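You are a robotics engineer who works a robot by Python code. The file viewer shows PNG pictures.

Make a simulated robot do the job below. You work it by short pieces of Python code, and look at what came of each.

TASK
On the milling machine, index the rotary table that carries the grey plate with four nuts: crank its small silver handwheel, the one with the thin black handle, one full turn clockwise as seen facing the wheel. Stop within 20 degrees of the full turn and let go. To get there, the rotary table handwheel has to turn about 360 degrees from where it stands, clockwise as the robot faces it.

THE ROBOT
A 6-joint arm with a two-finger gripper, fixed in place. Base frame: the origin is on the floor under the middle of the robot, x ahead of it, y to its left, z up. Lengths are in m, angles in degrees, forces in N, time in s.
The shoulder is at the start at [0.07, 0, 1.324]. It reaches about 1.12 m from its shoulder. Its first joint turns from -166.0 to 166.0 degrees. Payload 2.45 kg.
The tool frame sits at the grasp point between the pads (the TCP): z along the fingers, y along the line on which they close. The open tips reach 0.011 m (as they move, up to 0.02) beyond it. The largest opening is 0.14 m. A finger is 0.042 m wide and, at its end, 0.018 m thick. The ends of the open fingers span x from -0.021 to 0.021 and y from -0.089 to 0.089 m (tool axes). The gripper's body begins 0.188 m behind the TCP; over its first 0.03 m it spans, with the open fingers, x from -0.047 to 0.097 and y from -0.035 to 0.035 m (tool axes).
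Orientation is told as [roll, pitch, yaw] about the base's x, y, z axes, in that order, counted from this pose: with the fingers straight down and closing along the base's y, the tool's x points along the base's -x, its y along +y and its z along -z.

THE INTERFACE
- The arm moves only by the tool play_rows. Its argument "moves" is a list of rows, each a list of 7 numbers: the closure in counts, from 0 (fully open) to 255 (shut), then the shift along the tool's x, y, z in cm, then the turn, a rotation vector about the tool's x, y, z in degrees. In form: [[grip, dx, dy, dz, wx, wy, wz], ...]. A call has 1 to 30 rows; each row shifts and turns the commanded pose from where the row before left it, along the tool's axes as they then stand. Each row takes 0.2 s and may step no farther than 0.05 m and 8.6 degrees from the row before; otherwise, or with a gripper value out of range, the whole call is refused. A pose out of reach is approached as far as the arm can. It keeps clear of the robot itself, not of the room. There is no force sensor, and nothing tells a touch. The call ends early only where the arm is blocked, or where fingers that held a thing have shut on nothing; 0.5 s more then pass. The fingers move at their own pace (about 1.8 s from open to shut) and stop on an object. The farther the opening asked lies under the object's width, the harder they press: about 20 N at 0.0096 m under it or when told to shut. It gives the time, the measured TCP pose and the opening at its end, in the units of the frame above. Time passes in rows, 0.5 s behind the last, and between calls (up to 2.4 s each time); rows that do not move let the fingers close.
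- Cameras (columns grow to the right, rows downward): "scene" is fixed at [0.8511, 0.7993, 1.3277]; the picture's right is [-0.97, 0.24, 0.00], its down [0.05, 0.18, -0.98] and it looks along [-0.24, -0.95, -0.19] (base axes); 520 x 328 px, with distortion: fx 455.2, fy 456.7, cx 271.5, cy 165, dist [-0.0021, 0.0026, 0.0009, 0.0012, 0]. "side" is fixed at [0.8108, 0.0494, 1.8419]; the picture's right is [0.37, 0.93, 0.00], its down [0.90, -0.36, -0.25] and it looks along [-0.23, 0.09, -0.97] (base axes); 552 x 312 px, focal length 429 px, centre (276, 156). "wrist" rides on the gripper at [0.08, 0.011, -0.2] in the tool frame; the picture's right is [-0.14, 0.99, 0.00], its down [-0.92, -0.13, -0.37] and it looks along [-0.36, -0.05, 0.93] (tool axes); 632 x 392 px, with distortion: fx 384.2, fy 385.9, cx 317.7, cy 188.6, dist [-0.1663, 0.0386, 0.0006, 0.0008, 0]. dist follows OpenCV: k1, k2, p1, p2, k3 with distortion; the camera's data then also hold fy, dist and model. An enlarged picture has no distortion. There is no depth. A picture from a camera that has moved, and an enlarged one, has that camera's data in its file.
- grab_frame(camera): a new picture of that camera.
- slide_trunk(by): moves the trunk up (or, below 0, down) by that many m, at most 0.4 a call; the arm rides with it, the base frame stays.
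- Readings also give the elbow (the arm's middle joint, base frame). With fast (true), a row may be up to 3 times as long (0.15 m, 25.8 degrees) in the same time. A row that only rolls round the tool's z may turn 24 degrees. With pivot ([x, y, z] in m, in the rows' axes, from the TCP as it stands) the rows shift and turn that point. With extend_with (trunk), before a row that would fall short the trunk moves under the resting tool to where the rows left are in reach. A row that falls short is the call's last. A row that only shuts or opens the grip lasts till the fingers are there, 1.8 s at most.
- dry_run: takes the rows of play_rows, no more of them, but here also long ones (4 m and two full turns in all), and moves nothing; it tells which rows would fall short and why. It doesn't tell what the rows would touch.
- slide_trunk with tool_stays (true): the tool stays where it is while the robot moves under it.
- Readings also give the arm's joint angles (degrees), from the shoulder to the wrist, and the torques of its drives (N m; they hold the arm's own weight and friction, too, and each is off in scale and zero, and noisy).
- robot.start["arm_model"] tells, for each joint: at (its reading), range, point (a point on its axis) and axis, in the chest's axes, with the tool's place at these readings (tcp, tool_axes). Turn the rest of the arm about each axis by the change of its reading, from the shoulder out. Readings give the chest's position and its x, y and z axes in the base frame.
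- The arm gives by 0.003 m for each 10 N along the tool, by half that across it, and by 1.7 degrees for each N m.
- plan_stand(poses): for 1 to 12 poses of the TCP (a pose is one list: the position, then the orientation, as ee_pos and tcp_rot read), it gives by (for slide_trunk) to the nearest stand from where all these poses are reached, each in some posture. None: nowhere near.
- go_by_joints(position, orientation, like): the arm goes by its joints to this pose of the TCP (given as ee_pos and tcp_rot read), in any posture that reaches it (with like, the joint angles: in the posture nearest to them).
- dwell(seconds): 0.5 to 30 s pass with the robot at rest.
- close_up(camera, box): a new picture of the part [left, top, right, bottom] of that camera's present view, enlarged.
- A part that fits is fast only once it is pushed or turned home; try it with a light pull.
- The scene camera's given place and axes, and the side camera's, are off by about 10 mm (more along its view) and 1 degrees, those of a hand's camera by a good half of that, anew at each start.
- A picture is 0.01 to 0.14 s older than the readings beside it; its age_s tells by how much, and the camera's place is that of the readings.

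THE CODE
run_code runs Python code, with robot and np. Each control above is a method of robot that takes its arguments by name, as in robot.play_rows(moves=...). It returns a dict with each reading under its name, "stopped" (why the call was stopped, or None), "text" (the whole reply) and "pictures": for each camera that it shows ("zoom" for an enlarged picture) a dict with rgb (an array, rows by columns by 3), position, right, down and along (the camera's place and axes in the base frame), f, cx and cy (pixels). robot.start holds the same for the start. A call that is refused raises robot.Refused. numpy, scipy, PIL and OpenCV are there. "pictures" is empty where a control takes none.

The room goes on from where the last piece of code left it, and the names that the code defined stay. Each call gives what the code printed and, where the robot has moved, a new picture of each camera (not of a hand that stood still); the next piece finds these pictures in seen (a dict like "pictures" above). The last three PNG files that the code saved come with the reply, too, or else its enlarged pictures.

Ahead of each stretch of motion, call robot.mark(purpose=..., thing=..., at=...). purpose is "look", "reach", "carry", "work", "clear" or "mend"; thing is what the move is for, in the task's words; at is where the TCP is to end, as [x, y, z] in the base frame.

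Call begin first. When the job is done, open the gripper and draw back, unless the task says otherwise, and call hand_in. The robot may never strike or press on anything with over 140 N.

Request:
begin()

```text
The code runs in /workdir/runs/start0.
time: 0.0
ee_pos: [0.6109, 0.2766, 1.3179]
tcp_rot: [0.0, 0.1, 0.0]
gripper_width: 0.14
joint angles: [-27.1, 26.7, 0.0, 75.0, 0.0, 78.3, 27.1]
joint torques: [0.89, -23.25, 0.67, -7.09, 0.25, 0.07, 0.17]
elbow: [0.2692, 0.0995, 1.6803]
trunk travel left (down, up): [-0.134, 0.096]
chest position: [0.0406, -0.0003, 1.3242]
chest axes: [[1.0, -0.0002, 0.0], [0.0002, 1.0, 0.0], [0.0, 0.0, 1.0]]
at 0 s; pictures: scene, wrist, side
```

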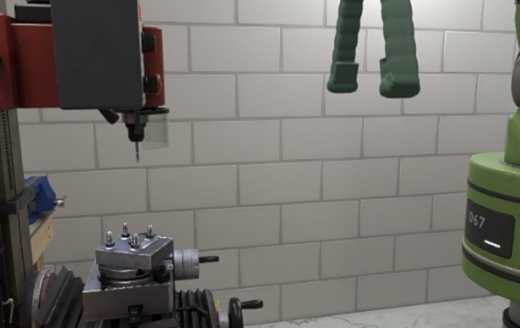

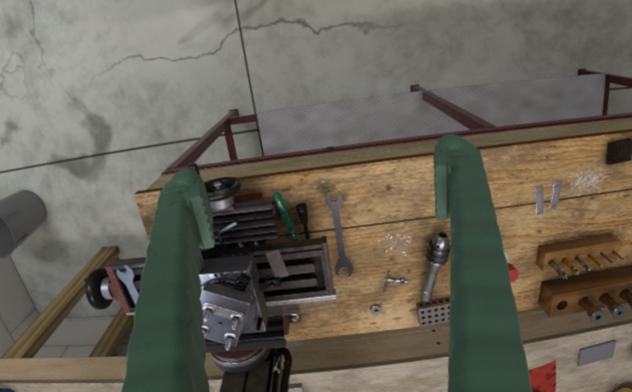

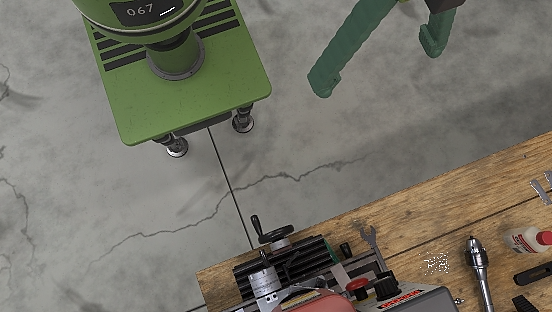

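```python
print(robot.start.keys())
print(robot.start['arm_model'])
from PIL import Image
def save(p,name): Image.fromarray(p['rgb']).save(name)
z1=robot.close_up(camera='scene',box=[140,220,270,328])
z2=robot.close_up(camera='side',box=[220,200,340,312])
z3=robot.close_up(camera='wrist',box=[170,160,330,360])
for i,z in enumerate([z1,z2,z3]):
    p=z['pictures']['zoom']; save(p,f'z{i}.png'); print({k:v for k,v in p.items() if k!='rgb'},p['rgb'].shape)
for k,p in robot.start['pictures'].items(): print(k,{k:v for k,v in p.items() if k!='rgb'})
```

```text
dict_keys(['stopped', 'text', 'time', 'ee_pos', 'tcp_rot', 'gripper_width', 'joint angles', 'joint torques', 'elbow', 'trunk travel left (down, up)', 'chest position', 'chest axes', 'pictures', 'arm_model'])
{'at': [-27.07, 26.72, 0.0, 74.97, 0.0, 78.31, 27.08], 'range': [[-164.0, 164.0], [-84.0, 118.0], [0.0, 0.0], [2.0, 147.0], [-164.0, 164.0], [-115.0, 115.0], [-172.0, 172.0]], 'point': [[0.03, 0.0, -0.175], [0.03, 0.0, 0.0], [0.08, 0.0255, 0.1115], [0.2284, 0.1014, 0.3536], [0.3428, 0.1599, 0.3679], [0.5705, 0.2762, 0.315], [0.5705, 0.2762, 0.245]], 'axis': [[0.0, 0.0, -1.0], [-0.4551, 0.8905, 0.0], [0.0, 0.0, 0.0], [-0.4551, 0.8905, 0.0], [0.872, 0.4456, -0.2026], [-0.4551, 0.8905, 0.0], [-0.0001, -0.0001, -1.0]], 'slides': [False, False, False, False, False, False, False], 'tcp': [0.5705, 0.2762, -0.005], 'tool_axes': [[-1.0, 0.0003, 0.0001], [0.0003, 1.0, -0.0001], [-0.0001, -0.0001, -1.0]]}
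{'position': array([0.8511, 0.7993, 1.3277]), 'right': array([-0.9709,  0.2395,  0.    ]), 'down': array([ 0.0451,  0.1827, -0.9821]), 'along': array([-0.2352, -0.9535, -0.1882]), 'f': 1385.0, 'cx': 462.5, 'cy': -166.9, 'age_s': 0.048} (327, 520, 3)
{'position': array([0.8108, 0.0494, 1.8419]), 'right': array([0.3722, 0.9282, 0.    ]), 'down': array([ 0.8997, -0.3607, -0.2459]), 'along': array([-0.2282,  0.0915, -0.9693]), 'f': 1194.0, 'cx': 264.9, 'cy': -122.6, 'age_s': 0.092} (312, 552, 3)
{'position': array([0.5304, 0.288 , 1.5181]), 'right': array([ 0.1374,  0.9905, -0.0019]), 'down': array([ 0.9208, -0.127 ,  0.3686]), 'along': array([ 0.3649, -0.0523, -0.9295]), 'f': 710.8, 'cx': 449.6, 'cy': 54.0, 'age_s': 0.034} (389, 632, 3)
scene {'position': array([0.8511, 0.7993, 1.3277]), 'right': array([-0.9709,  0.2395,  0.    ]), 'down': array([ 0.0451,  0.1827, -0.9821]), 'along': array([-0.2352, -0.9535, -0.1882]), 'f': 455.2, 'cx': 271.5, 'cy': 165.0, 'fy': 456.7, 'dist': array([-0.0021,  0.0026,  0.0009,  0.0012,  0.    ]), 'model': 'radial', 'age_s': 0.048}
wrist {'position': array([0.5304, 0.288 , 1.5181]), 'right': array([ 0.1374,  0.9905, -0.0019]), 'down': array([ 0.9208, -0.127 ,  0.3686]), 'along': array([ 0.3649, -0.0523, -0.9295]), 'f': 384.2, 'cx': 317.7, 'cy': 188.6, 'fy': 385.9, 'dist': array([-0.1663,  0.0386,  0.0006,  0.0008,  0.    ]), 'model': 'radial', 'age_s': 0.034}
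side {'position': array([0.8108, 0.0494, 1.8419]), 'right': array([0.3722, 0.9282, 0.    ]), 'down': array([ 0.8997, -0.3607, -0.2459]), 'along': array([-0.2282,  0.0915, -0.9693]), 'f': 428.6, 'cx': 276.0, 'cy': 156.0, 'age_s': 0.092}
at 0 s; pictures: z0.png, z1.png, z2.png
```

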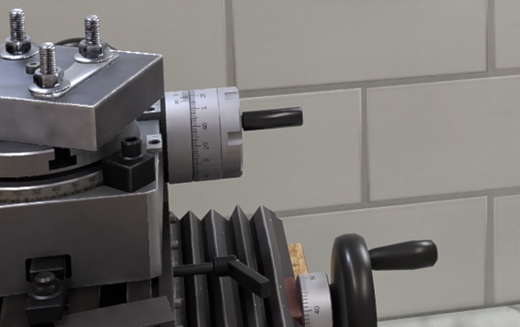

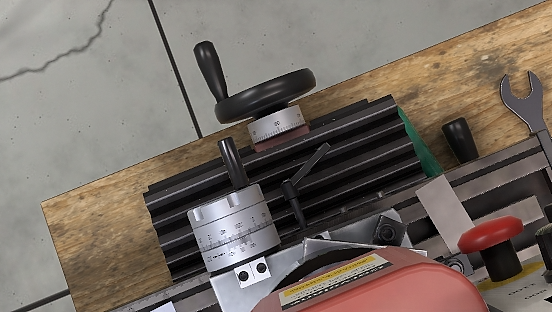

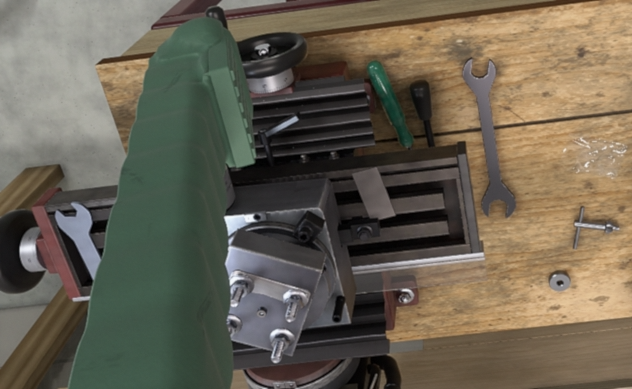

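```python
z1=robot.close_up(camera='scene',box=[155,235,235,288])
z2=robot.close_up(camera='side',box=[222,245,314,305])
z3=robot.close_up(camera='scene',box=[0,90,300,328])
Z=[]
for i,z in enumerate([z1,z2,z3]):
    p=z['pictures']['zoom']; Z.append(p)
    im=Image.fromarray(p['rgb']); im.resize((im.width*2,im.height*2),Image.LANCZOS).save(f'z{i}.png'); print({k:v for k,v in p.items() if k!='rgb'},p['rgb'].shape)
```

```text
{'position': array([0.8511, 0.7993, 1.3277]), 'right': array([-0.9709,  0.2395,  0.    ]), 'down': array([ 0.0451,  0.1827, -0.9821]), 'along': array([-0.2352, -0.9535, -0.1882]), 'f': 2823.2, 'cx': 734.8, 'cy': -432.8, 'age_s': 0.048} (327, 520, 3)
{'position': array([0.8108, 0.0494, 1.8419]), 'right': array([0.3722, 0.9282, 0.    ]), 'down': array([ 0.8997, -0.3607, -0.2459]), 'along': array([-0.2282,  0.0915, -0.9693]), 'f': 2228.8, 'cx': 317.6, 'cy': -462.8, 'age_s': 0.092} (312, 552, 3)
{'position': array([0.8511, 0.7993, 1.3277]), 'right': array([-0.9709,  0.2395,  0.    ]), 'down': array([ 0.0451,  0.1827, -0.9821]), 'along': array([-0.2352, -0.9535, -0.1882]), 'f': 627.5, 'cx': 377.1, 'cy': 103.4, 'age_s': 0.048} (327, 520, 3)
at 0 s; pictures: z0.png, z1.png, z2.png
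```

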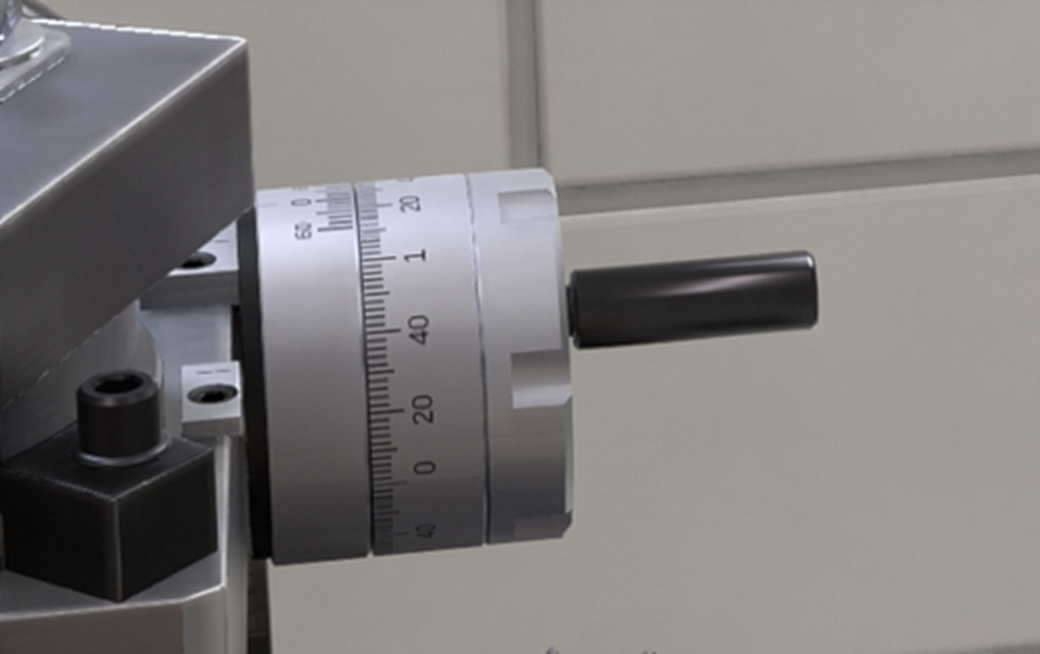

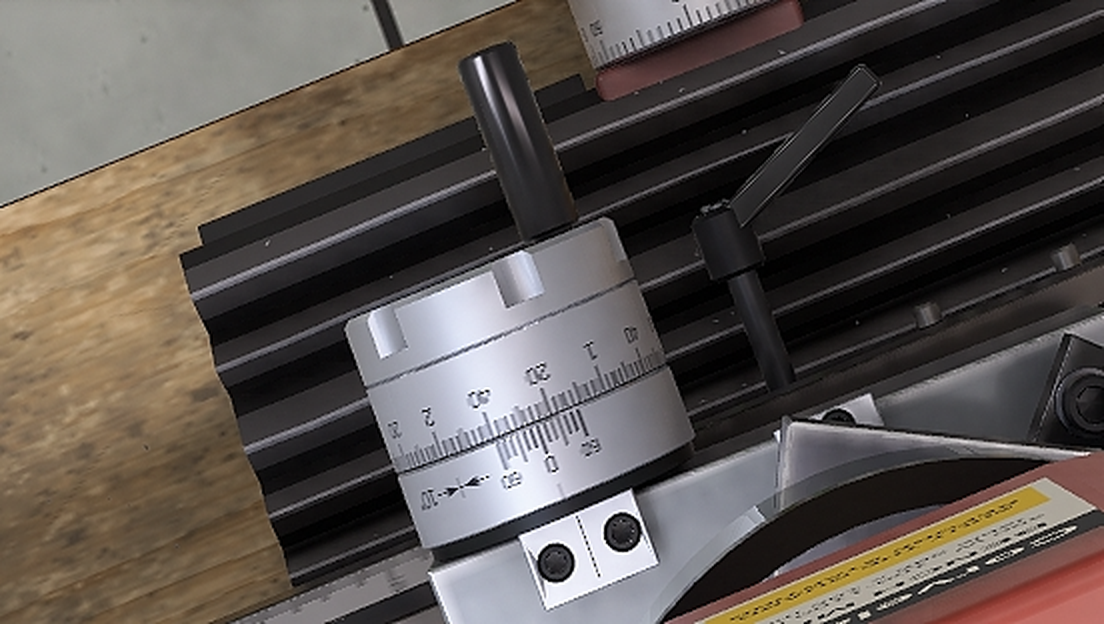

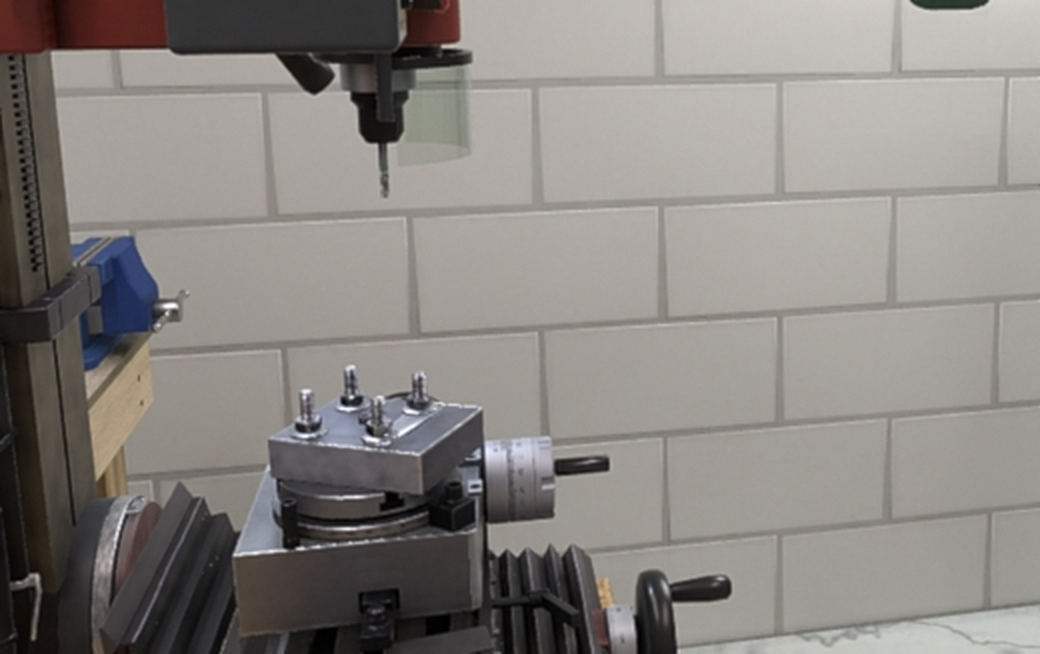

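```python
def ray(p,u,v):
    d=p['along']+p['right']*(u-p['cx'])/p['f']+p['down']*(v-p['cy'])/p.get('fy',p['f'])
    return np.array(p['position']),d/np.linalg.norm(d)
def tri(rs):
    A=np.zeros((3,3));b=np.zeros(3)
    for o,d in rs:
        M=np.eye(3)-np.outer(d,d);A+=M;b+=M@o
    x=np.linalg.solve(A,b)
    return x,[np.linalg.norm(np.cross(x-o,d)) for o,d in rs]
def proj(p,X):
    d=np.array(X)-p['position'];z=d@p['along']
    return np.array([p['cx']+p['f']*(d@p['right'])/z,p['cy']+p.get('fy',p['f'])*(d@p['down'])/z])
np.set_printoptions(precision=4,suppress=True)
pts={'tip':((815,288),(486,52)),'base':((574,309),(552,232)),'face':((561,352),(479,270)),'dial':((352,370),(533,420)),'back':((255,378),(560,495))}
for k,(a,b) in pts.items():
    x,e=tri([ray(Z[0],a[0]/2,a[1]/2),ray(Z[1],b[0]/2,b[1]/2)]);print(k,x,e, (x-Z[0]['position'])@Z[0]['along'],(x-Z[1]['position'])@Z[1]['along'])
```

```text
tip [0.7675 0.0351 1.0129] [np.float64(0.008198570100931626), np.float64(0.00819857010093181)] 0.8075566033364822 0.8121049897031959
base [0.8016 0.0344 1.0131] [np.float64(0.008055877841024), np.float64(0.00805587784102391)] 0.8002318216055048 0.8041254681902777
face [0.8027 0.0193 1.0005] [np.float64(0.008225418024923145), np.float64(0.008225418024922902)] 0.8166986185488622 0.8146889088202072
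dial [0.8315 0.0186 1.0006] [np.float64(0.007373324011068111), np.float64(0.007373324011068124)] 0.8105580619620752 0.8079186830541327
back [0.8453 0.0183 1.0008] [np.float64(0.007472154554178204), np.float64(0.007472154554178224)] 0.8075852400453921 0.8046118309249848
at 0 s; pictures: none, as the robot has not moved
```

```python
from scipy.spatial.transform import Rotation as Rot, Slerp
S0=robot.start['pictures']
for k,(a,b) in {'Yhandle tip':((263,303),(253,215)),'lock lever tip':((207,317),(299,251)),'guard':((168,110),(310,290))}.items():
    print(k,tri([ray(S0['scene'],*a),ray(S0['side'],*b)]))
R0=np.diag([-1.,1,-1])
def RM(rpy): return Rot.from_euler('xyz',rpy,degrees=True).as_matrix()@R0
def rows_from(poses,p,R):
    rows=[]
    for g,q,Q in poses:
        d=R.T@(np.array(q)-p)*100; w=Rot.from_matrix(R.T@Q).as_rotvec(degrees=True)
        rows.append([int(round(g))]+[float(x) for x in d]+[float(x) for x in w]); p=np.array(q);R=Q
    return rows
p0=np.array(robot.start['ee_pos']);Rs=RM(robot.start['tcp_rot'])
for s in (-1,1):
    X=p0+Rs@np.array([0,s*0.079,0.011]);print(s,proj(S0['scene'],X),proj(S0['side'],X))
Rg=RM([0,-68,0]);p1=np.array([0.695,0.034,1.04])
def line(pa,Ra,pb,Rb,ga,gb,n,bulge=np.zeros(3)):
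    sl=Slerp([0,1],Rot.from_matrix([Ra,Rb]));out=[]
    for i in range(1,n+1):
        t=i/n;s=t*t*(3-2*t)
        out.append((ga+(gb-ga)*t,pa+(pb-pa)*s+bulge*4*s*(1-s),sl(s).as_matrix()))
    return out
path=line(p0,Rs,p1,Rg,0,150,16,np.array([-0.02,0,0]))
rows=rows_from(path,p0,Rs);print(np.array(rows))
print(robot.dry_run(moves=rows)['text'])
print(robot.plan_stand(poses=[[0.695,0.034,1.04,0,-68,0],[0.77,0.02,0.98,0,-68,0],[0.77,0.02,1.02,0,-68,0]])['text'])
a=robot.close_up(camera='scene',box=[300,20,450,115]);save(a['pictures']['zoom'],'z0.png');F0=a['pictures']['zoom']
a=robot.close_up(camera='side',box=[290,0,480,107]);save(a['pictures']['zoom'],'z1.png');F1=a['pictures']['zoom']
for s in (-1,1):
    X=p0+Rs@np.array([0,s*0.079,0.011]);print(s,proj(F0,X),proj(F1,X))
```

```text
Yhandle tip (array([0.6888, 0.0433, 0.9213]), [np.float64(0.007942380431760973), np.float64(0.007942380431761193)])
lock lever tip (array([0.7961, 0.1039, 0.9414]), [np.float64(0.0069737911946997555), np.float64(0.00697379119469975)])
guard (array([0.8462, 0.0777, 1.2794]), [np.float64(0.009020561025332559), np.float64(0.009020561025332453)])
-1 [335.474   92.7381] [322.8463  80.5061]
1 [391.0358  97.4888] [427.8409  41.1036]
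[[  9.      -0.0062  -0.2725   0.3121   0.      -0.7648   0.    ]
 [ 19.      -0.0165  -0.77     0.8823   0.      -2.1614   0.    ]
 [ 28.      -0.0059  -1.1964   1.3725   0.      -3.3584   0.    ]
 [ 38.       0.039   -1.5518   1.7838   0.      -4.356    0.    ]
 [ 47.       0.1232  -1.8361   2.1164   0.      -5.1541   0.    ]
 [ 56.       0.2449  -2.0493   2.3696   0.      -5.7526   0.    ]
 [ 66.       0.397   -2.1915   2.5411   0.      -6.1516   0.    ]
 [ 75.       0.5673  -2.2625   2.628    0.      -6.3511   0.    ]
 [ 84.       0.7391  -2.2625   2.6268   0.      -6.3511   0.    ]
 [ 94.       0.8917  -2.1915   2.5353   0.      -6.1516   0.    ]
 [103.       1.0018  -2.0493   2.3535   0.      -5.7526   0.    ]
 [112.       1.0449  -1.8361   2.0846   0.      -5.1541   0.    ]
 [122.       0.9993  -1.5518   1.7356   0.      -4.356    0.    ]
 [131.       0.8487  -1.1964   1.3151   0.      -3.3584   0.    ]
 [141.       0.5861  -0.77     0.8316   0.      -2.1614   0.    ]
 [150.       0.2169  -0.2725   0.2898   0.      -0.7648   0.    ]]
would fall short: row 12, 13, 14, 16 (row 12: joint 6 at its end (1 is at the shoulder); short by 0.031 m and 6.0 degrees; another posture of the arm reaches the last pose; with extend_with the robot looks for a place from which the rows are in reach)
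by: 0.0
-1 [123.7173 250.7949] [ 95.4013 233.8697]
1 [315.498  267.1391] [400.4394 119.3945]
at 0 s; pictures: scene, wrist, side, z0.png, z1.png
```

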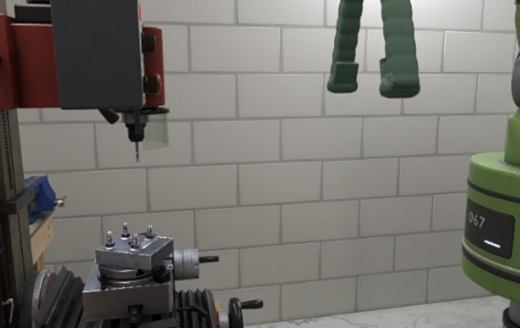

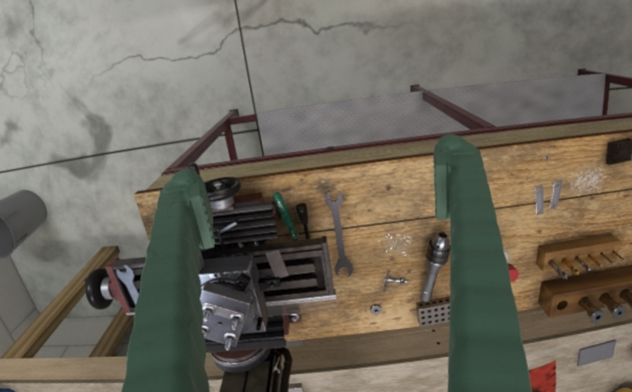

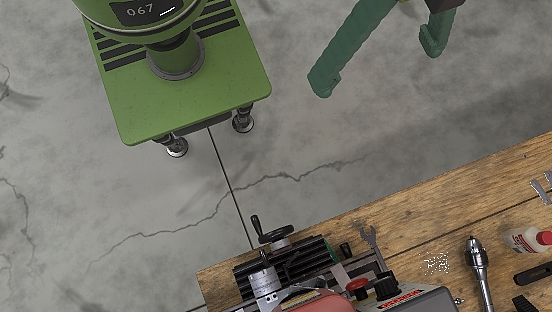

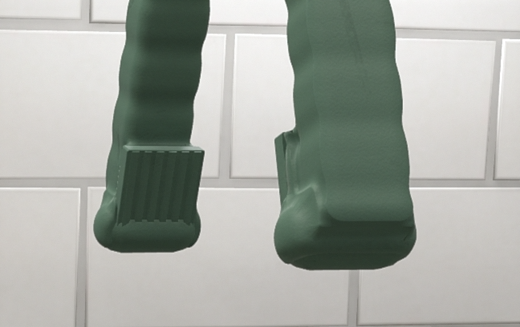

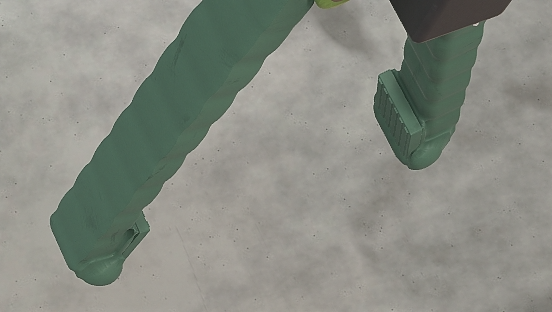

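```python
from scipy.optimize import least_squares
AM=robot.start['arm_model'];ch=np.array(robot.start['chest position'])
def fk(q,dz=0):
    R=np.eye(3);t=np.zeros(3);P=[]
    for i in range(7):
        a=np.array(AM['axis'][i]);p=np.array(AM['point'][i]);P.append(R@p+t+ch+[0,0,dz])
        if np.linalg.norm(a)<.5: continue
        Ri=Rot.from_rotvec(a/np.linalg.norm(a)*np.radians(q[i]-AM['at'][i])).as_matrix()
        t=t+R@(p-Ri@p);R=R@Ri
    return R@np.array(AM['tcp'])+t+ch+[0,0,dz],R@np.array(AM['tool_axes']).T,P
def ik(p,R,q0,dz=0):
    def f(q):
        a,b,_=fk(q,dz);return np.r_[a-p,0.3*Rot.from_matrix(b.T@R).as_rotvec(),1e-3*q[2]]
    return least_squares(f,q0).x
for dz in (0,-0.12):
  for pit in (-45,-50,-55,-60,-68,-80):
    print(dz,pit,[ik(np.array(p),RM([0,pit,0]),AM['at'],dz).round(0)[[1,3,5]] for p in ([0.715,0.034,1.05],[0.77,0.02,0.98],[0.77,0.02,1.02])])
```

```text
0 -45 [array([ 36., 128., -30.]), array([ 49., 117., -31.]), array([ 43., 118., -27.])]
0 -50 [array([ 38., 131., -39.]), array([ 51., 119., -40.]), array([ 45., 121., -36.])]
0 -55 [array([ 41., 133., -49.]), array([ 53., 121., -49.]), array([ 48., 123., -45.])]
0 -60 [array([ 44., 134., -59.]), array([ 56., 122., -58.]), array([ 50., 124., -55.])]
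0 -68 [array([ 51., 135., -74.]), array([ 62., 122., -71.]), array([ 56., 125., -69.])]
0 -80 [array([ 61., 132., -94.]), array([ 71., 118., -89.]), array([ 65., 122., -87.])]
-0.12 -45 [array([ 20., 128., -13.]), array([ 33., 119., -18.]), array([ 29., 119., -13.])]
-0.12 -50 [array([ 21., 131., -23.]), array([ 35., 123., -27.]), array([ 30., 123., -22.])]
-0.12 -55 [array([ 23., 134., -32.]), array([ 36., 125., -37.]), array([ 31., 126., -32.])]
-0.12 -60 [array([ 25., 137., -42.]), array([ 39., 127., -46.]), array([ 33., 128., -41.])]
-0.12 -68 [array([ 31., 140., -59.]), array([ 44., 129., -61.]), array([ 38., 131., -56.])]
-0.12 -80 [array([ 41., 141., -82.]), array([ 53., 129., -82.]), array([ 47., 131., -78.])]
at 0 s; pictures: none, as the robot has not moved
```

```python
p1=np.array([0.705,0.032,1.04]);Rg=RM([0,-70,0])
q1=ik(p1,Rg,[0,50,0,130,0,-70,0]);print(q1)
q0=np.array(AM['at'])
for s in np.linspace(0,1,11):
    a,b,P=fk(q0+(q1-q0)*s);print(round(s,1),a,b[:,2],'cam',a+b@[0.08,0.011,-0.2],'wrist',P[5])
```

```text
[ -5.5285  54.2695  -0.     135.5208   5.276  -79.7545   0.9472]
0.0 [0.6111 0.2759 1.3192] [-0.0001 -0.0001 -1.    ] cam [0.5311 0.2869 1.5192] wrist [0.6111 0.2759 1.6392]
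0.1 [0.6611 0.2768 1.2521] [ 0.1069  0.0586 -0.9925] cam [0.5601 0.276  1.4427] wrist [0.6268 0.258  1.5697]
0.2 [0.703  0.2697 1.1912] [ 0.2177  0.1058 -0.9703] cam [0.5812 0.26   1.369 ] wrist [0.6333 0.2358 1.5017]
0.3 [0.7362 0.2548 1.1378] [ 0.3303  0.1393 -0.9335] cam [0.5944 0.2395 1.2996] wrist [0.6305 0.2102 1.4365]
0.4 [0.7602 0.233  1.093 ] [ 0.4421  0.1576 -0.883 ] cam [0.5997 0.2154 1.2359] wrist [0.6187 0.1826 1.3755]
0.5 [0.7745 0.2053 1.0575] [ 0.5503  0.1603 -0.8194] cam [0.5973 0.1885 1.1793] wrist [0.5984 0.154  1.3197]
0.6 [0.779  0.173  1.0323] [ 0.6519  0.1481 -0.7437] cam [0.5876 0.1596 1.1307] wrist [0.5704 0.1256 1.2702]
0.7 [0.7737 0.1378 1.0177] [ 0.744   0.1228 -0.6568] cam [0.5711 0.1296 1.0912] wrist [0.5356 0.0984 1.2279]
0.8 [0.7591 0.1013 1.0142] [ 0.8239  0.0872 -0.56  ] cam [0.5487 0.0996 1.0615] wrist [0.4955 0.0733 1.1934]
0.9 [0.7359 0.0654 1.0217] [ 0.8896  0.0449 -0.4546] cam [0.5212 0.0704 1.0421] wrist [0.4512 0.051  1.1671]
1.0 [0.705 0.032 1.04 ] [ 0.9397 -0.     -0.342 ] cam [0.4897 0.043  1.0332] wrist [0.4043 0.032  1.1494]
at 0 s; pictures: none, as the robot has not moved
```

```python
def az(p): return np.degrees(np.arctan2(p[1]+0.0003,p[0]-0.0706))
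def inplane(p,pit,roll,extra=0): return RM([0,pit,az(p)+extra])@Rot.from_euler('z',roll,degrees=True).as_matrix()
print(inplane(p0,0,az(p0)))
n=16;path=[]
for i in range(1,n+1):
    t=i/n;s=t*t*(3-2*t);p=p0+(p1-p0)*s
    e=np.clip((s-0.75)/0.25,0,1)
    path.append((165*t,p,inplane(p,-70*s,az(p0)*(1-s),-az(p1)*e)))
q=q0.copy()
for g,p,R in path:
    q=ik(p,R,q);print(p,q.round(1))
rows=rows_from(path,p0,Rs);print(np.abs(np.array(rows)).max(0))
print(robot.dry_run(moves=rows)['text'])
```

```text
[[-1.  0.  0.]
 [-0.  1.  0.]
 [ 0.  0. -1.]]
[0.612  0.2739 1.3148] [-26.9  26.1   0.   76.6   0.   76.5  26.8]
[0.6149 0.2661 1.306 ] [-26.1  24.3   0.   80.7   0.   71.9  26. ]
[0.6196 0.254  1.2923] [-24.9  21.9   0.   86.8   0.   64.9  24.6]
[0.6256 0.2384 1.2745] [-23.3  19.2   0.   94.1   0.   55.8  22.9]
[0.6327 0.2199 1.2534] [-21.4  16.8   0.  102.1   0.   44.9  20.8]
[0.6407 0.1992 1.23  ] [-19.3  15.1  -0.  110.2   0.   32.5  18.5]
[0.6492 0.1771 1.2049] [-17.   14.5   0.  118.1   0.   18.9  16.1]
[0.658  0.1543 1.1789] [-14.7  15.6   0.  125.3   0.    4.1  13.5]
[0.6667 0.1315 1.153 ] [-12.5  18.8   0.  131.3  -0.  -11.6  11. ]
[0.6752 0.1094 1.1279] [-10.3  23.9   0.  135.6  -0.  -27.4   8.6]
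[0.6832 0.0887 1.1045] [ -8.4  30.5  -0.  138.1   0.4 -42.4   6.2]
[0.6903 0.0702 1.0834] [ -7.4  37.7  -0.  138.8   2.  -55.6   4.1]
[0.6963 0.0546 1.0656] [ -6.6  44.4   0.  138.3   3.3 -66.2   2.7]
[0.701  0.0425 1.0519] [ -6.   49.6  -0.  137.1   4.3 -73.7   1.7]
[0.7039 0.0347 1.0431] [ -5.6  53.1  -0.  136.    5.  -78.2   1.1]
[0.705 0.032 1.04 ] [ -5.5  54.3  -0.  135.5   5.3 -79.8   0.9]
[165.       1.2125   2.6589   2.3595   1.7208   6.6784   0.8956]
every row is in reach
at 0 s; pictures: scene, wrist, side
```

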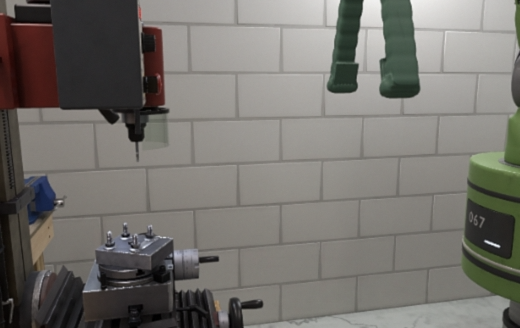

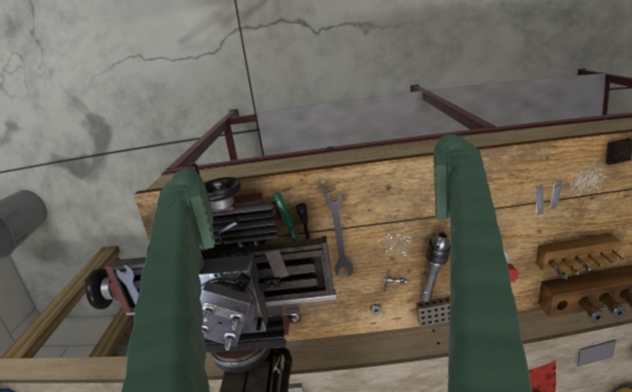

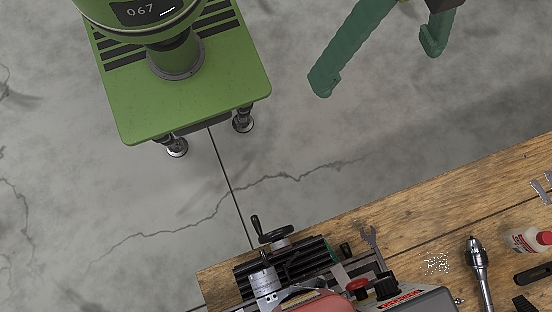

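```python
robot.mark(purpose='reach',thing='thin black handle of the rotary table handwheel',at=[float(x) for x in p1])
r=robot.play_rows(moves=rows);print(r['text'])
pc,Rc=path[-1][1],path[-1][2]
```

```text
time: 3.6
ee_pos: [0.7054, 0.0317, 1.0409]
tcp_rot: [-0.3, -70.2, 0.3]
gripper_width: 0.0501
joint angles: [-5.4, 54.0, 0.0, 135.5, 5.1, -79.5, 0.8]
joint torques: [0.19, -22.43, 0.65, -0.61, 0.3, -0.87, 0.16]
elbow: [0.4304, 0.0356, 1.5344]
joints allow a turn about the tool's z of: [170.0, -170.0]
trunk travel left (down, up): [-0.134, 0.096]
chest position: [0.0407, -0.0004, 1.3242]
chest axes: [[1.0, 0.0, -0.0001], [0.0, 1.0, 0.0], [0.0001, 0.0, 1.0]]
at 4 s; pictures: scene, wrist, side
```

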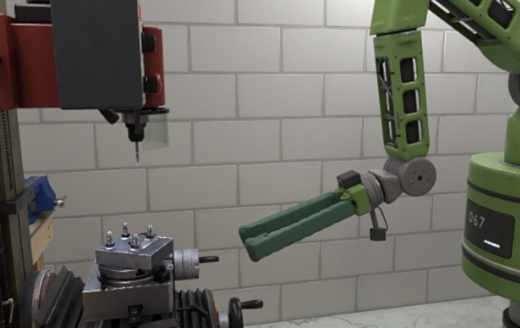

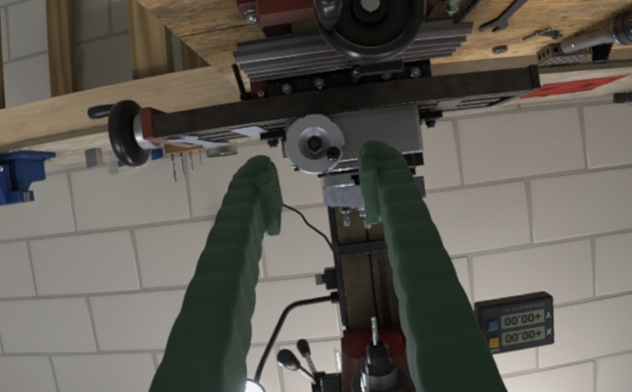

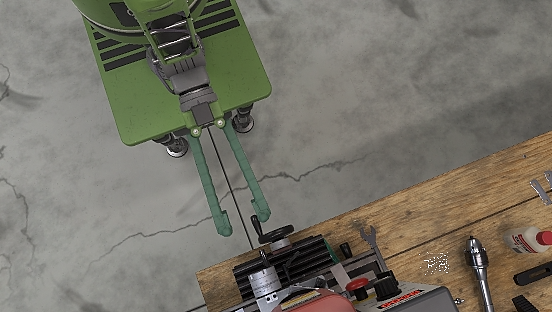

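```python
def zoom(cam,box,name,k=2):
    p=robot.close_up(camera=cam,box=box)['pictures']['zoom']
    im=Image.fromarray(p['rgb']); im.resize((im.width*k,im.height*k),Image.LANCZOS).save(name); return p
W1=zoom('wrist',[230,105,420,240],'z0.png')
A1=zoom('scene',[165,205,295,287],'z1.png')
B1=zoom('side',[190,190,320,305],'z2.png')
pm=np.array(r['ee_pos']);Rm=RM(r['tcp_rot'])
for P in (W1,A1,B1):
    print({k:v for k,v in P.items() if k!='rgb'})
    print('tcp',2*proj(P,pm),[2*proj(P,pm+Rm@[0,s*0.034,0.019]) for s in(-1,1)])
```

```text
{'position': array([0.4916, 0.0429, 1.0345]), 'right': array([0.0472, 0.9906, 0.1287]), 'down': array([-0.0335, -0.1272,  0.9913]), 'along': array([ 0.9983, -0.0512,  0.0272]), 'f': 1093.6, 'cx': 294.4, 'cy': 241.5, 'age_s': 0.019}
tcp [586.9651 489.1951] [array([271.9475, 464.3947]), array([907.2478, 380.7644])]
{'position': array([0.8511, 0.7993, 1.3277]), 'right': array([-0.9709,  0.2395,  0.    ]), 'down': array([ 0.0451,  0.1827, -0.9821]), 'along': array([-0.2352, -0.9535, -0.1882]), 'f': 1819.8, 'cx': 426.0, 'cy': -159.1, 'age_s': 0.066}
tcp [663.9291 280.2473] [array([561.15  , 263.1897]), array([612.7567, 369.3683])]
{'position': array([0.8108, 0.0494, 1.8419]), 'right': array([0.3722, 0.9282, 0.    ]), 'down': array([ 0.8997, -0.3607, -0.2459]), 'along': array([-0.2282,  0.0915, -0.9693]), 'f': 1162.8, 'cx': 333.0, 'cy': -92.2, 'age_s': 0.043}
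tcp [503.9647 131.5305] [array([431.1584, 219.166 ]), array([615.5189, 145.0818])]
at 4 s; pictures: z0.png, z1.png, z2.png
```

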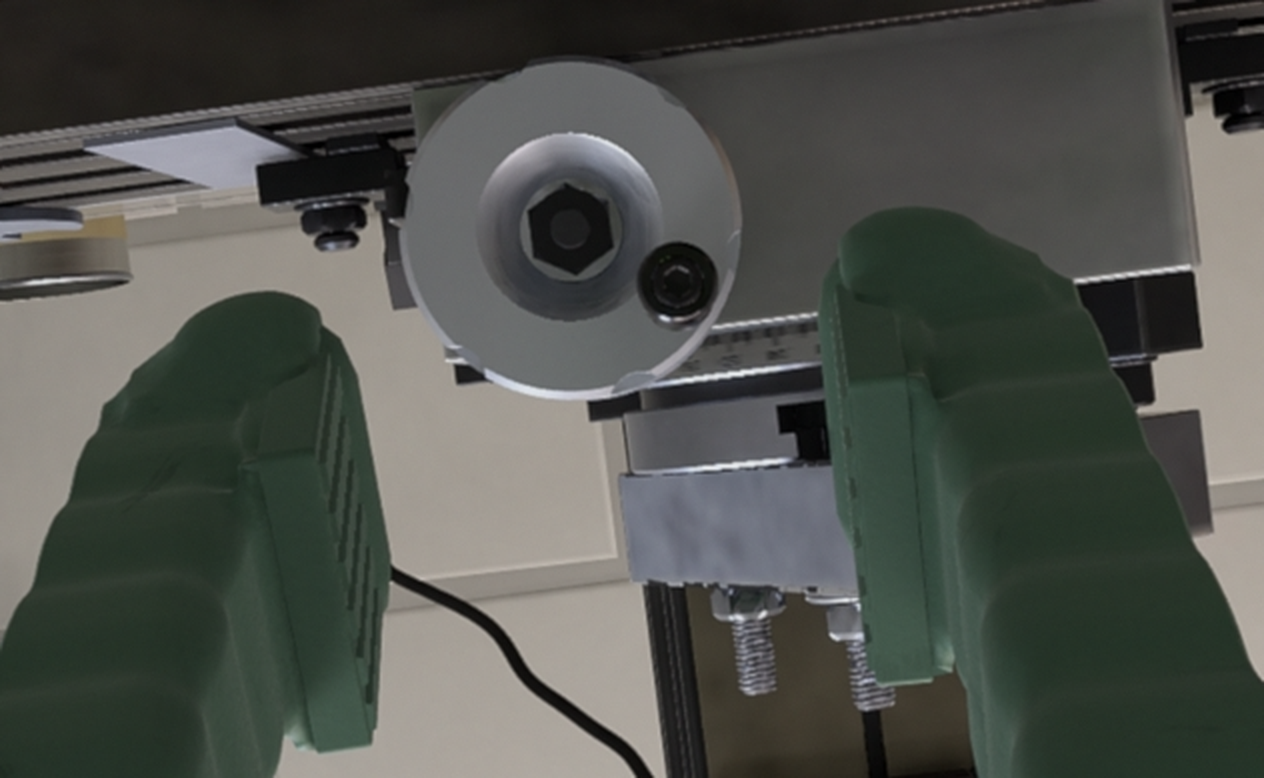

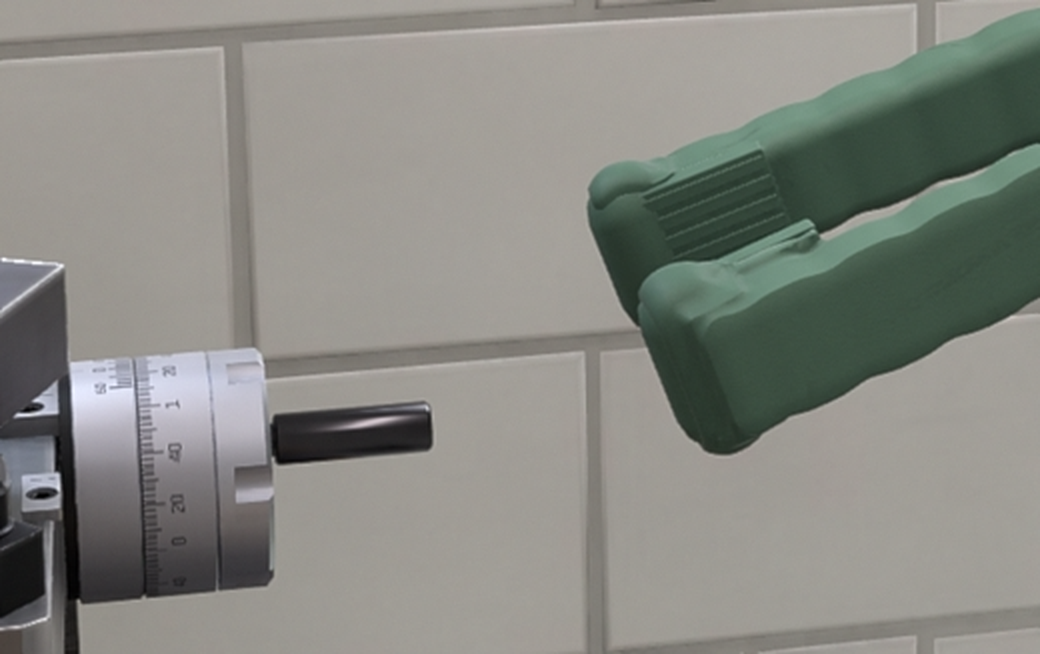

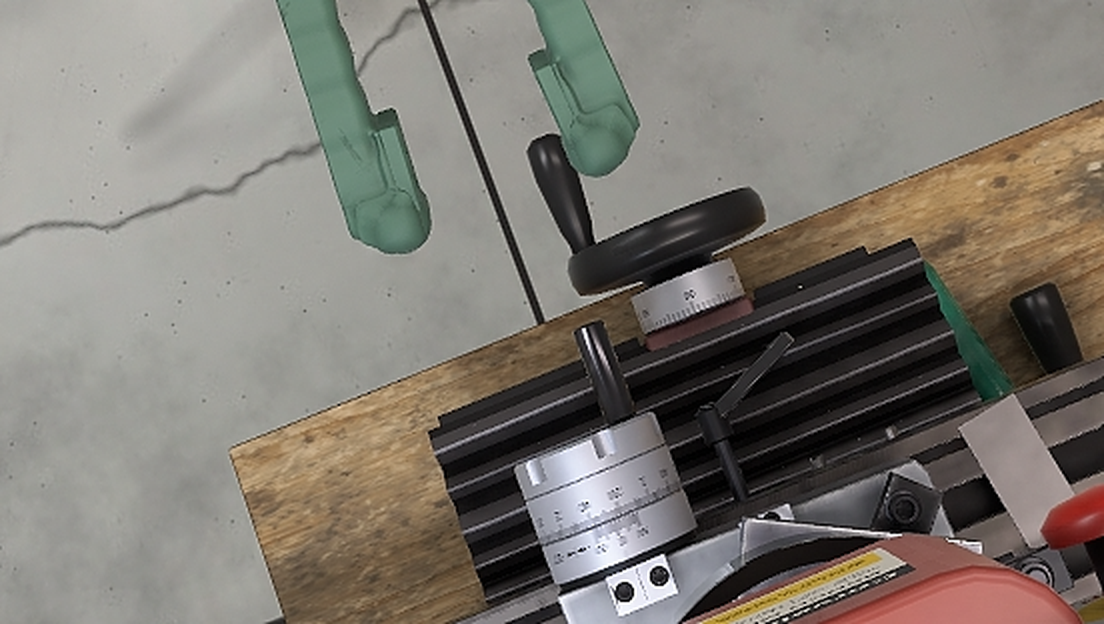

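```python
def corr(P,c,kind):
    Q=dict(P);M=np.array([P['right'],P['down'],P['along']]).T
    M2=M@Rot.from_rotvec(np.radians(c[3:])).as_matrix()
    Q['position']=P['position']+M@c[:3];Q['right'],Q['down'],Q['along']=M2.T
    return Q
names=['cx','cy','cz','yaw','r','th','L','a','b','c','sa','sb','sc','ddial','dback']
x0=np.r_[np.zeros(18),0.80,0.02,1.0,0,0.02,40,0.035,0.013,0.025,-0.02,0.012,0.034,0.0105,0.029,0.043]
def geo(x):
    g=dict(zip(names,x[18:]));C=np.array([g['cx'],g['cy'],g['cz']]);y=np.radians(g['yaw'])
    ax=np.array([np.cos(y),np.sin(y),0]);ey=np.array([-np.sin(y),np.cos(y),0]);ez=np.array([0,0,1.])
    H=C+g['r']*(np.cos(np.radians(g['th']))*ey+np.sin(np.radians(g['th']))*ez)
    return g,C,ax,ey,ez,H
def obs(x):
    g,C,ax,ey,ez,H=geo(x);T=H-g['L']*ax
    t=lambda *v: pm+Rm@np.array(v)
    a,b,c,sa,sb,sc=[g[k] for k in('a','b','c','sa','sb','sc')]
    return [(0,Z[0],T,(815,288),3),(0,Z[0],H,(566,310),5),(0,Z[0],C,(561,352),4),(0,Z[0],C+g['ddial']*ax,(361,369),4),(0,Z[0],C+g['dback']*ax,(262,378),5),
     (1,Z[1],T,(486,52),3),(1,Z[1],H,(554,238),6),(1,Z[1],C,(477,266),4),(1,Z[1],C+g['ddial']*ax,(533,420),3),(1,Z[1],C+g['dback']*ax,(560,495),3),
     (2,W1,T,(678,280),2),(2,W1,C,(570,227),2),
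     (0,A1,t(-a,-b,c),(762,145),4),(0,A1,t(-a,b,c),(808,221),4),(1,B1,t(-a,-b,c),(394,110),2),(1,B1,t(-a,b,c),(529,57),2),
     (2,W1,t(a,-b,c),(318,457),5),(2,W1,t(-a,-b,c),(372,742),4),(2,W1,t(a,b,c),(850,382),5),(2,W1,t(-a,b,c),(876,682),4),
     (0,A1,t(-sa,-sb,sc),(625,198),6),(0,A1,t(-sa,sb,sc),(680,302),6),(0,A1,t(sa,sb,sc),(722,414),6),(1,B1,t(-sa,-sb,sc),(402,228),4),(1,B1,t(-sa,sb,sc),(598,150),4)]
def res(x):
    o=[(2*proj(corr(P,x[6*k:6*k+6],k),X)-uv)/s for k,P,X,uv,s in obs(x)]
    pr=x[:18]/np.array([.007,.007,.012,.7,.7,.7]*2+[.004,.004,.006,.4,.4,.4])
    return np.r_[np.concatenate(o),pr,(x[18+names.index('sc')]-0.0105)/0.001]
sol=least_squares(res,x0,x_scale='jac');X=sol.x
sd=np.sqrt(np.diag(np.linalg.inv(sol.jac.T@sol.jac)))
print(X[:18].reshape(3,6));print([(n,round(v,4),round(s,4)) for n,v,s in zip(names,X[18:].tolist(),sd[18:].tolist())]);print(sol.fun.round(1));print(geo(X)[1:])
```

```text
[[-0.0049 -0.0028 -0.0029 -0.1268 -0.2899  0.6164]
 [ 0.0017  0.0007  0.0138  0.2838  0.1836 -0.3821]
 [-0.0016  0.0022 -0.0084  0.1046  0.0305 -0.0753]]
[('cx', 0.8062, 0.0015), ('cy', 0.0273, 0.0007), ('cz', 1.0067, 0.001), ('yaw', -0.8762, 0.9619), ('r', 0.0185, 0.0007), ('th', 39.6577, 1.6363), ('L', 0.0347, 0.0006), ('a', 0.0147, 0.0003), ('b', 0.0238, 0.0004), ('c', -0.025, 0.0012), ('sa', 0.0143, 0.0009), ('sb', 0.0347, 0.0009), ('sc', 0.0107, 0.001), ('ddial', 0.0282, 0.0006), ('dback', 0.0418, 0.0007)]
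[-1.2 -0.4 -0.2  0.1  0.2 -0.4  0.3  0.2  0.6  0.3 -0.5 -1.3 -0.2 -0.1
  0.3  0.1  0.1  0.2  0.   0.4  0.2 -0.3 -0.1  0.1  1.2  1.4  1.4 -1.
  0.   0.9  0.3  1.1 -0.4 -0.5  0.2  0.4 -0.4  0.6  0.4 -0.2 -1.1  0.2
 -0.8  0.  -0.2  0.2 -0.2 -1.3 -0.1 -1.1 -0.7 -0.4 -0.2 -0.2 -0.4  0.9
  0.2  0.1  1.2  0.4  0.3 -0.5 -0.4  0.5 -1.4  0.3  0.1 -0.2  0.2]
(array([0.8062, 0.0273, 1.0067]), array([ 0.9999, -0.0153,  0.    ]), array([0.0153, 0.9999, 0.    ]), array([0., 0., 1.]), array([0.8064, 0.0415, 1.0185]))
at 4 s; pictures: none, as the robot has not moved
```

```python
def res2(x):
    base=res(x[:-1]);D=x[-1];g,C,ax,ey,ez,H=geo(x[:-1]);e=[]
    for k,P,uvs in ((0,Z[0],[(356,181),(370,556)]),(1,Z[1],[(399,474),(666,365)])):
        Q=corr(P,x[6*k:6*k+6],k);w=0
        for u,v in uvs:
            o,d=ray(Q,u/2,v/2);nn=np.cross(d,ax);w+=abs((C-o)@nn)/np.linalg.norm(nn)
        e.append((w-D)/0.0004)
    Q=corr(W1,x[12:18],2);e.append((340/2/W1['f']*((C+0.002*ax-Q['position'])@Q['along'])-D)/0.0004)
    return np.r_[base,e,g['yaw']/0.6]
sol=least_squares(res2,np.r_[X,0.052],x_scale='jac');X2=sol.x[:-1]
g,C,ax,ey,ez,H=geo(X2);print({k:round(float(v),4) for k,v in g.items()},sol.x[-1],H,sol.fun[-4:]);print(X2[:18].reshape(3,6))
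Rg=RM([0,-80,0]);pg=np.array([C[0]-0.0265,H[1],H[2]+0.0003]);print(pg)
path=line(pc,Rc,pg,Rg,165,200,8,np.array([-0.004,0.002,-0.004]))
rows=rows_from(path,pc,Rc)
circ=[(255,pg+g['r']*np.array([0,np.cos(t)-np.cos(np.radians(g['th'])),np.sin(t)-np.sin(np.radians(g['th']))]),Rg) for t in np.radians(g['th']+np.arange(20,361,20))]
print(robot.dry_run(moves=rows+rows_from(circ,pg,Rg))['text'])
```

```text
{'cx': 0.8059, 'cy': 0.0273, 'cz': 1.0067, 'yaw': -0.1929, 'r': 0.0189, 'th': 38.7203, 'L': 0.0345, 'a': 0.0148, 'b': 0.0241, 'c': -0.0251, 'sa': 0.0141, 'sb': 0.0348, 'sc': 0.0107, 'ddial': 0.028, 'dback': 0.0416} 0.051117677681473656 [0.806  0.0421 1.0185] [ 2.3073 -1.4563 -0.851  -0.3215]
[[-0.0052 -0.0016  0.0018 -0.0984 -0.3178  0.5055]
 [ 0.0025  0.0021  0.0124  0.4326  0.1057 -0.5243]
 [-0.0017  0.0017 -0.0108 -0.0148  0.0673 -0.0587]]
[0.7794 0.0421 1.0188]
every row is in reach
at 4 s; pictures: scene, wrist, side
```

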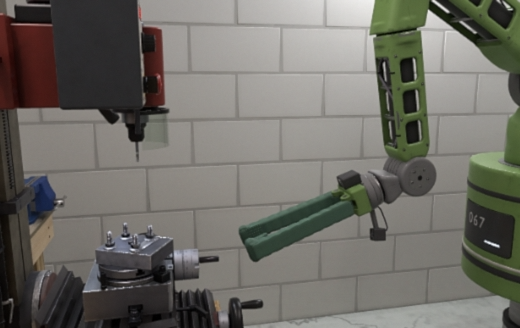

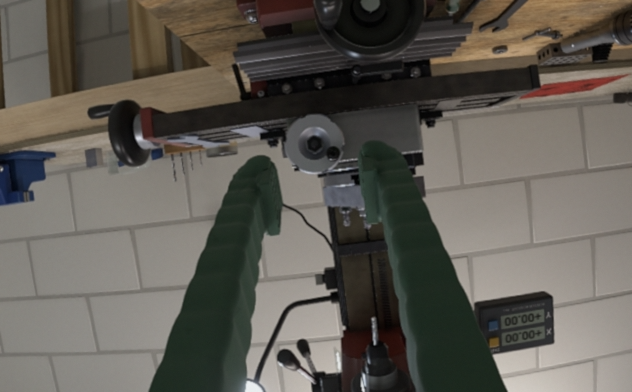

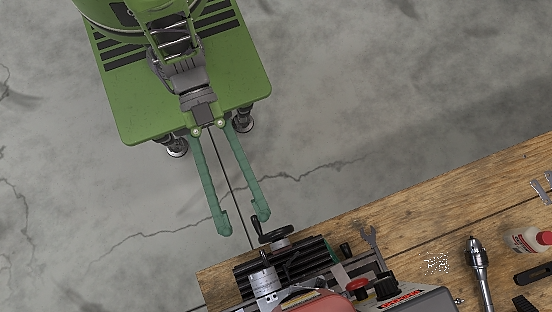

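```python
robot.mark(purpose='reach',thing='thin black handle of the rotary table handwheel',at=[float(x) for x in pg])
r=robot.play_rows(moves=rows);print(r['text'])
pc,Rc=pg.copy(),Rg.copy()
def look():
    return zoom('wrist',[230,130,420,265],'z0.png'),zoom('scene',[155,230,245,290],'z1.png'),zoom('side',[222,235,314,305],'z2.png')
W2,A2,B2=look()
```

```text
time: 5.9
ee_pos: [0.7795, 0.0424, 1.0209]
tcp_rot: [0.2, -80.1, -0.2]
gripper_width: 0.0289
joint angles: [-6.2, 65.1, 0.0, 120.5, 6.1, -85.6, 0.6]
joint torques: [0.61, -25.88, 0.54, -0.91, 0.24, -0.98, 0.14]
elbow: [0.4632, 0.0432, 1.4631]
joints allow a turn about the tool's z of: [170.0, -170.0]
trunk travel left (down, up): [-0.134, 0.096]
chest position: [0.0406, -0.0003, 1.3242]
chest axes: [[1.0, 0.0, 0.0], [0.0, 1.0, 0.0], [0.0, 0.0, 1.0]]
at 6 s; pictures: scene, wrist, side, z0.png, z1.png, z2.png
```

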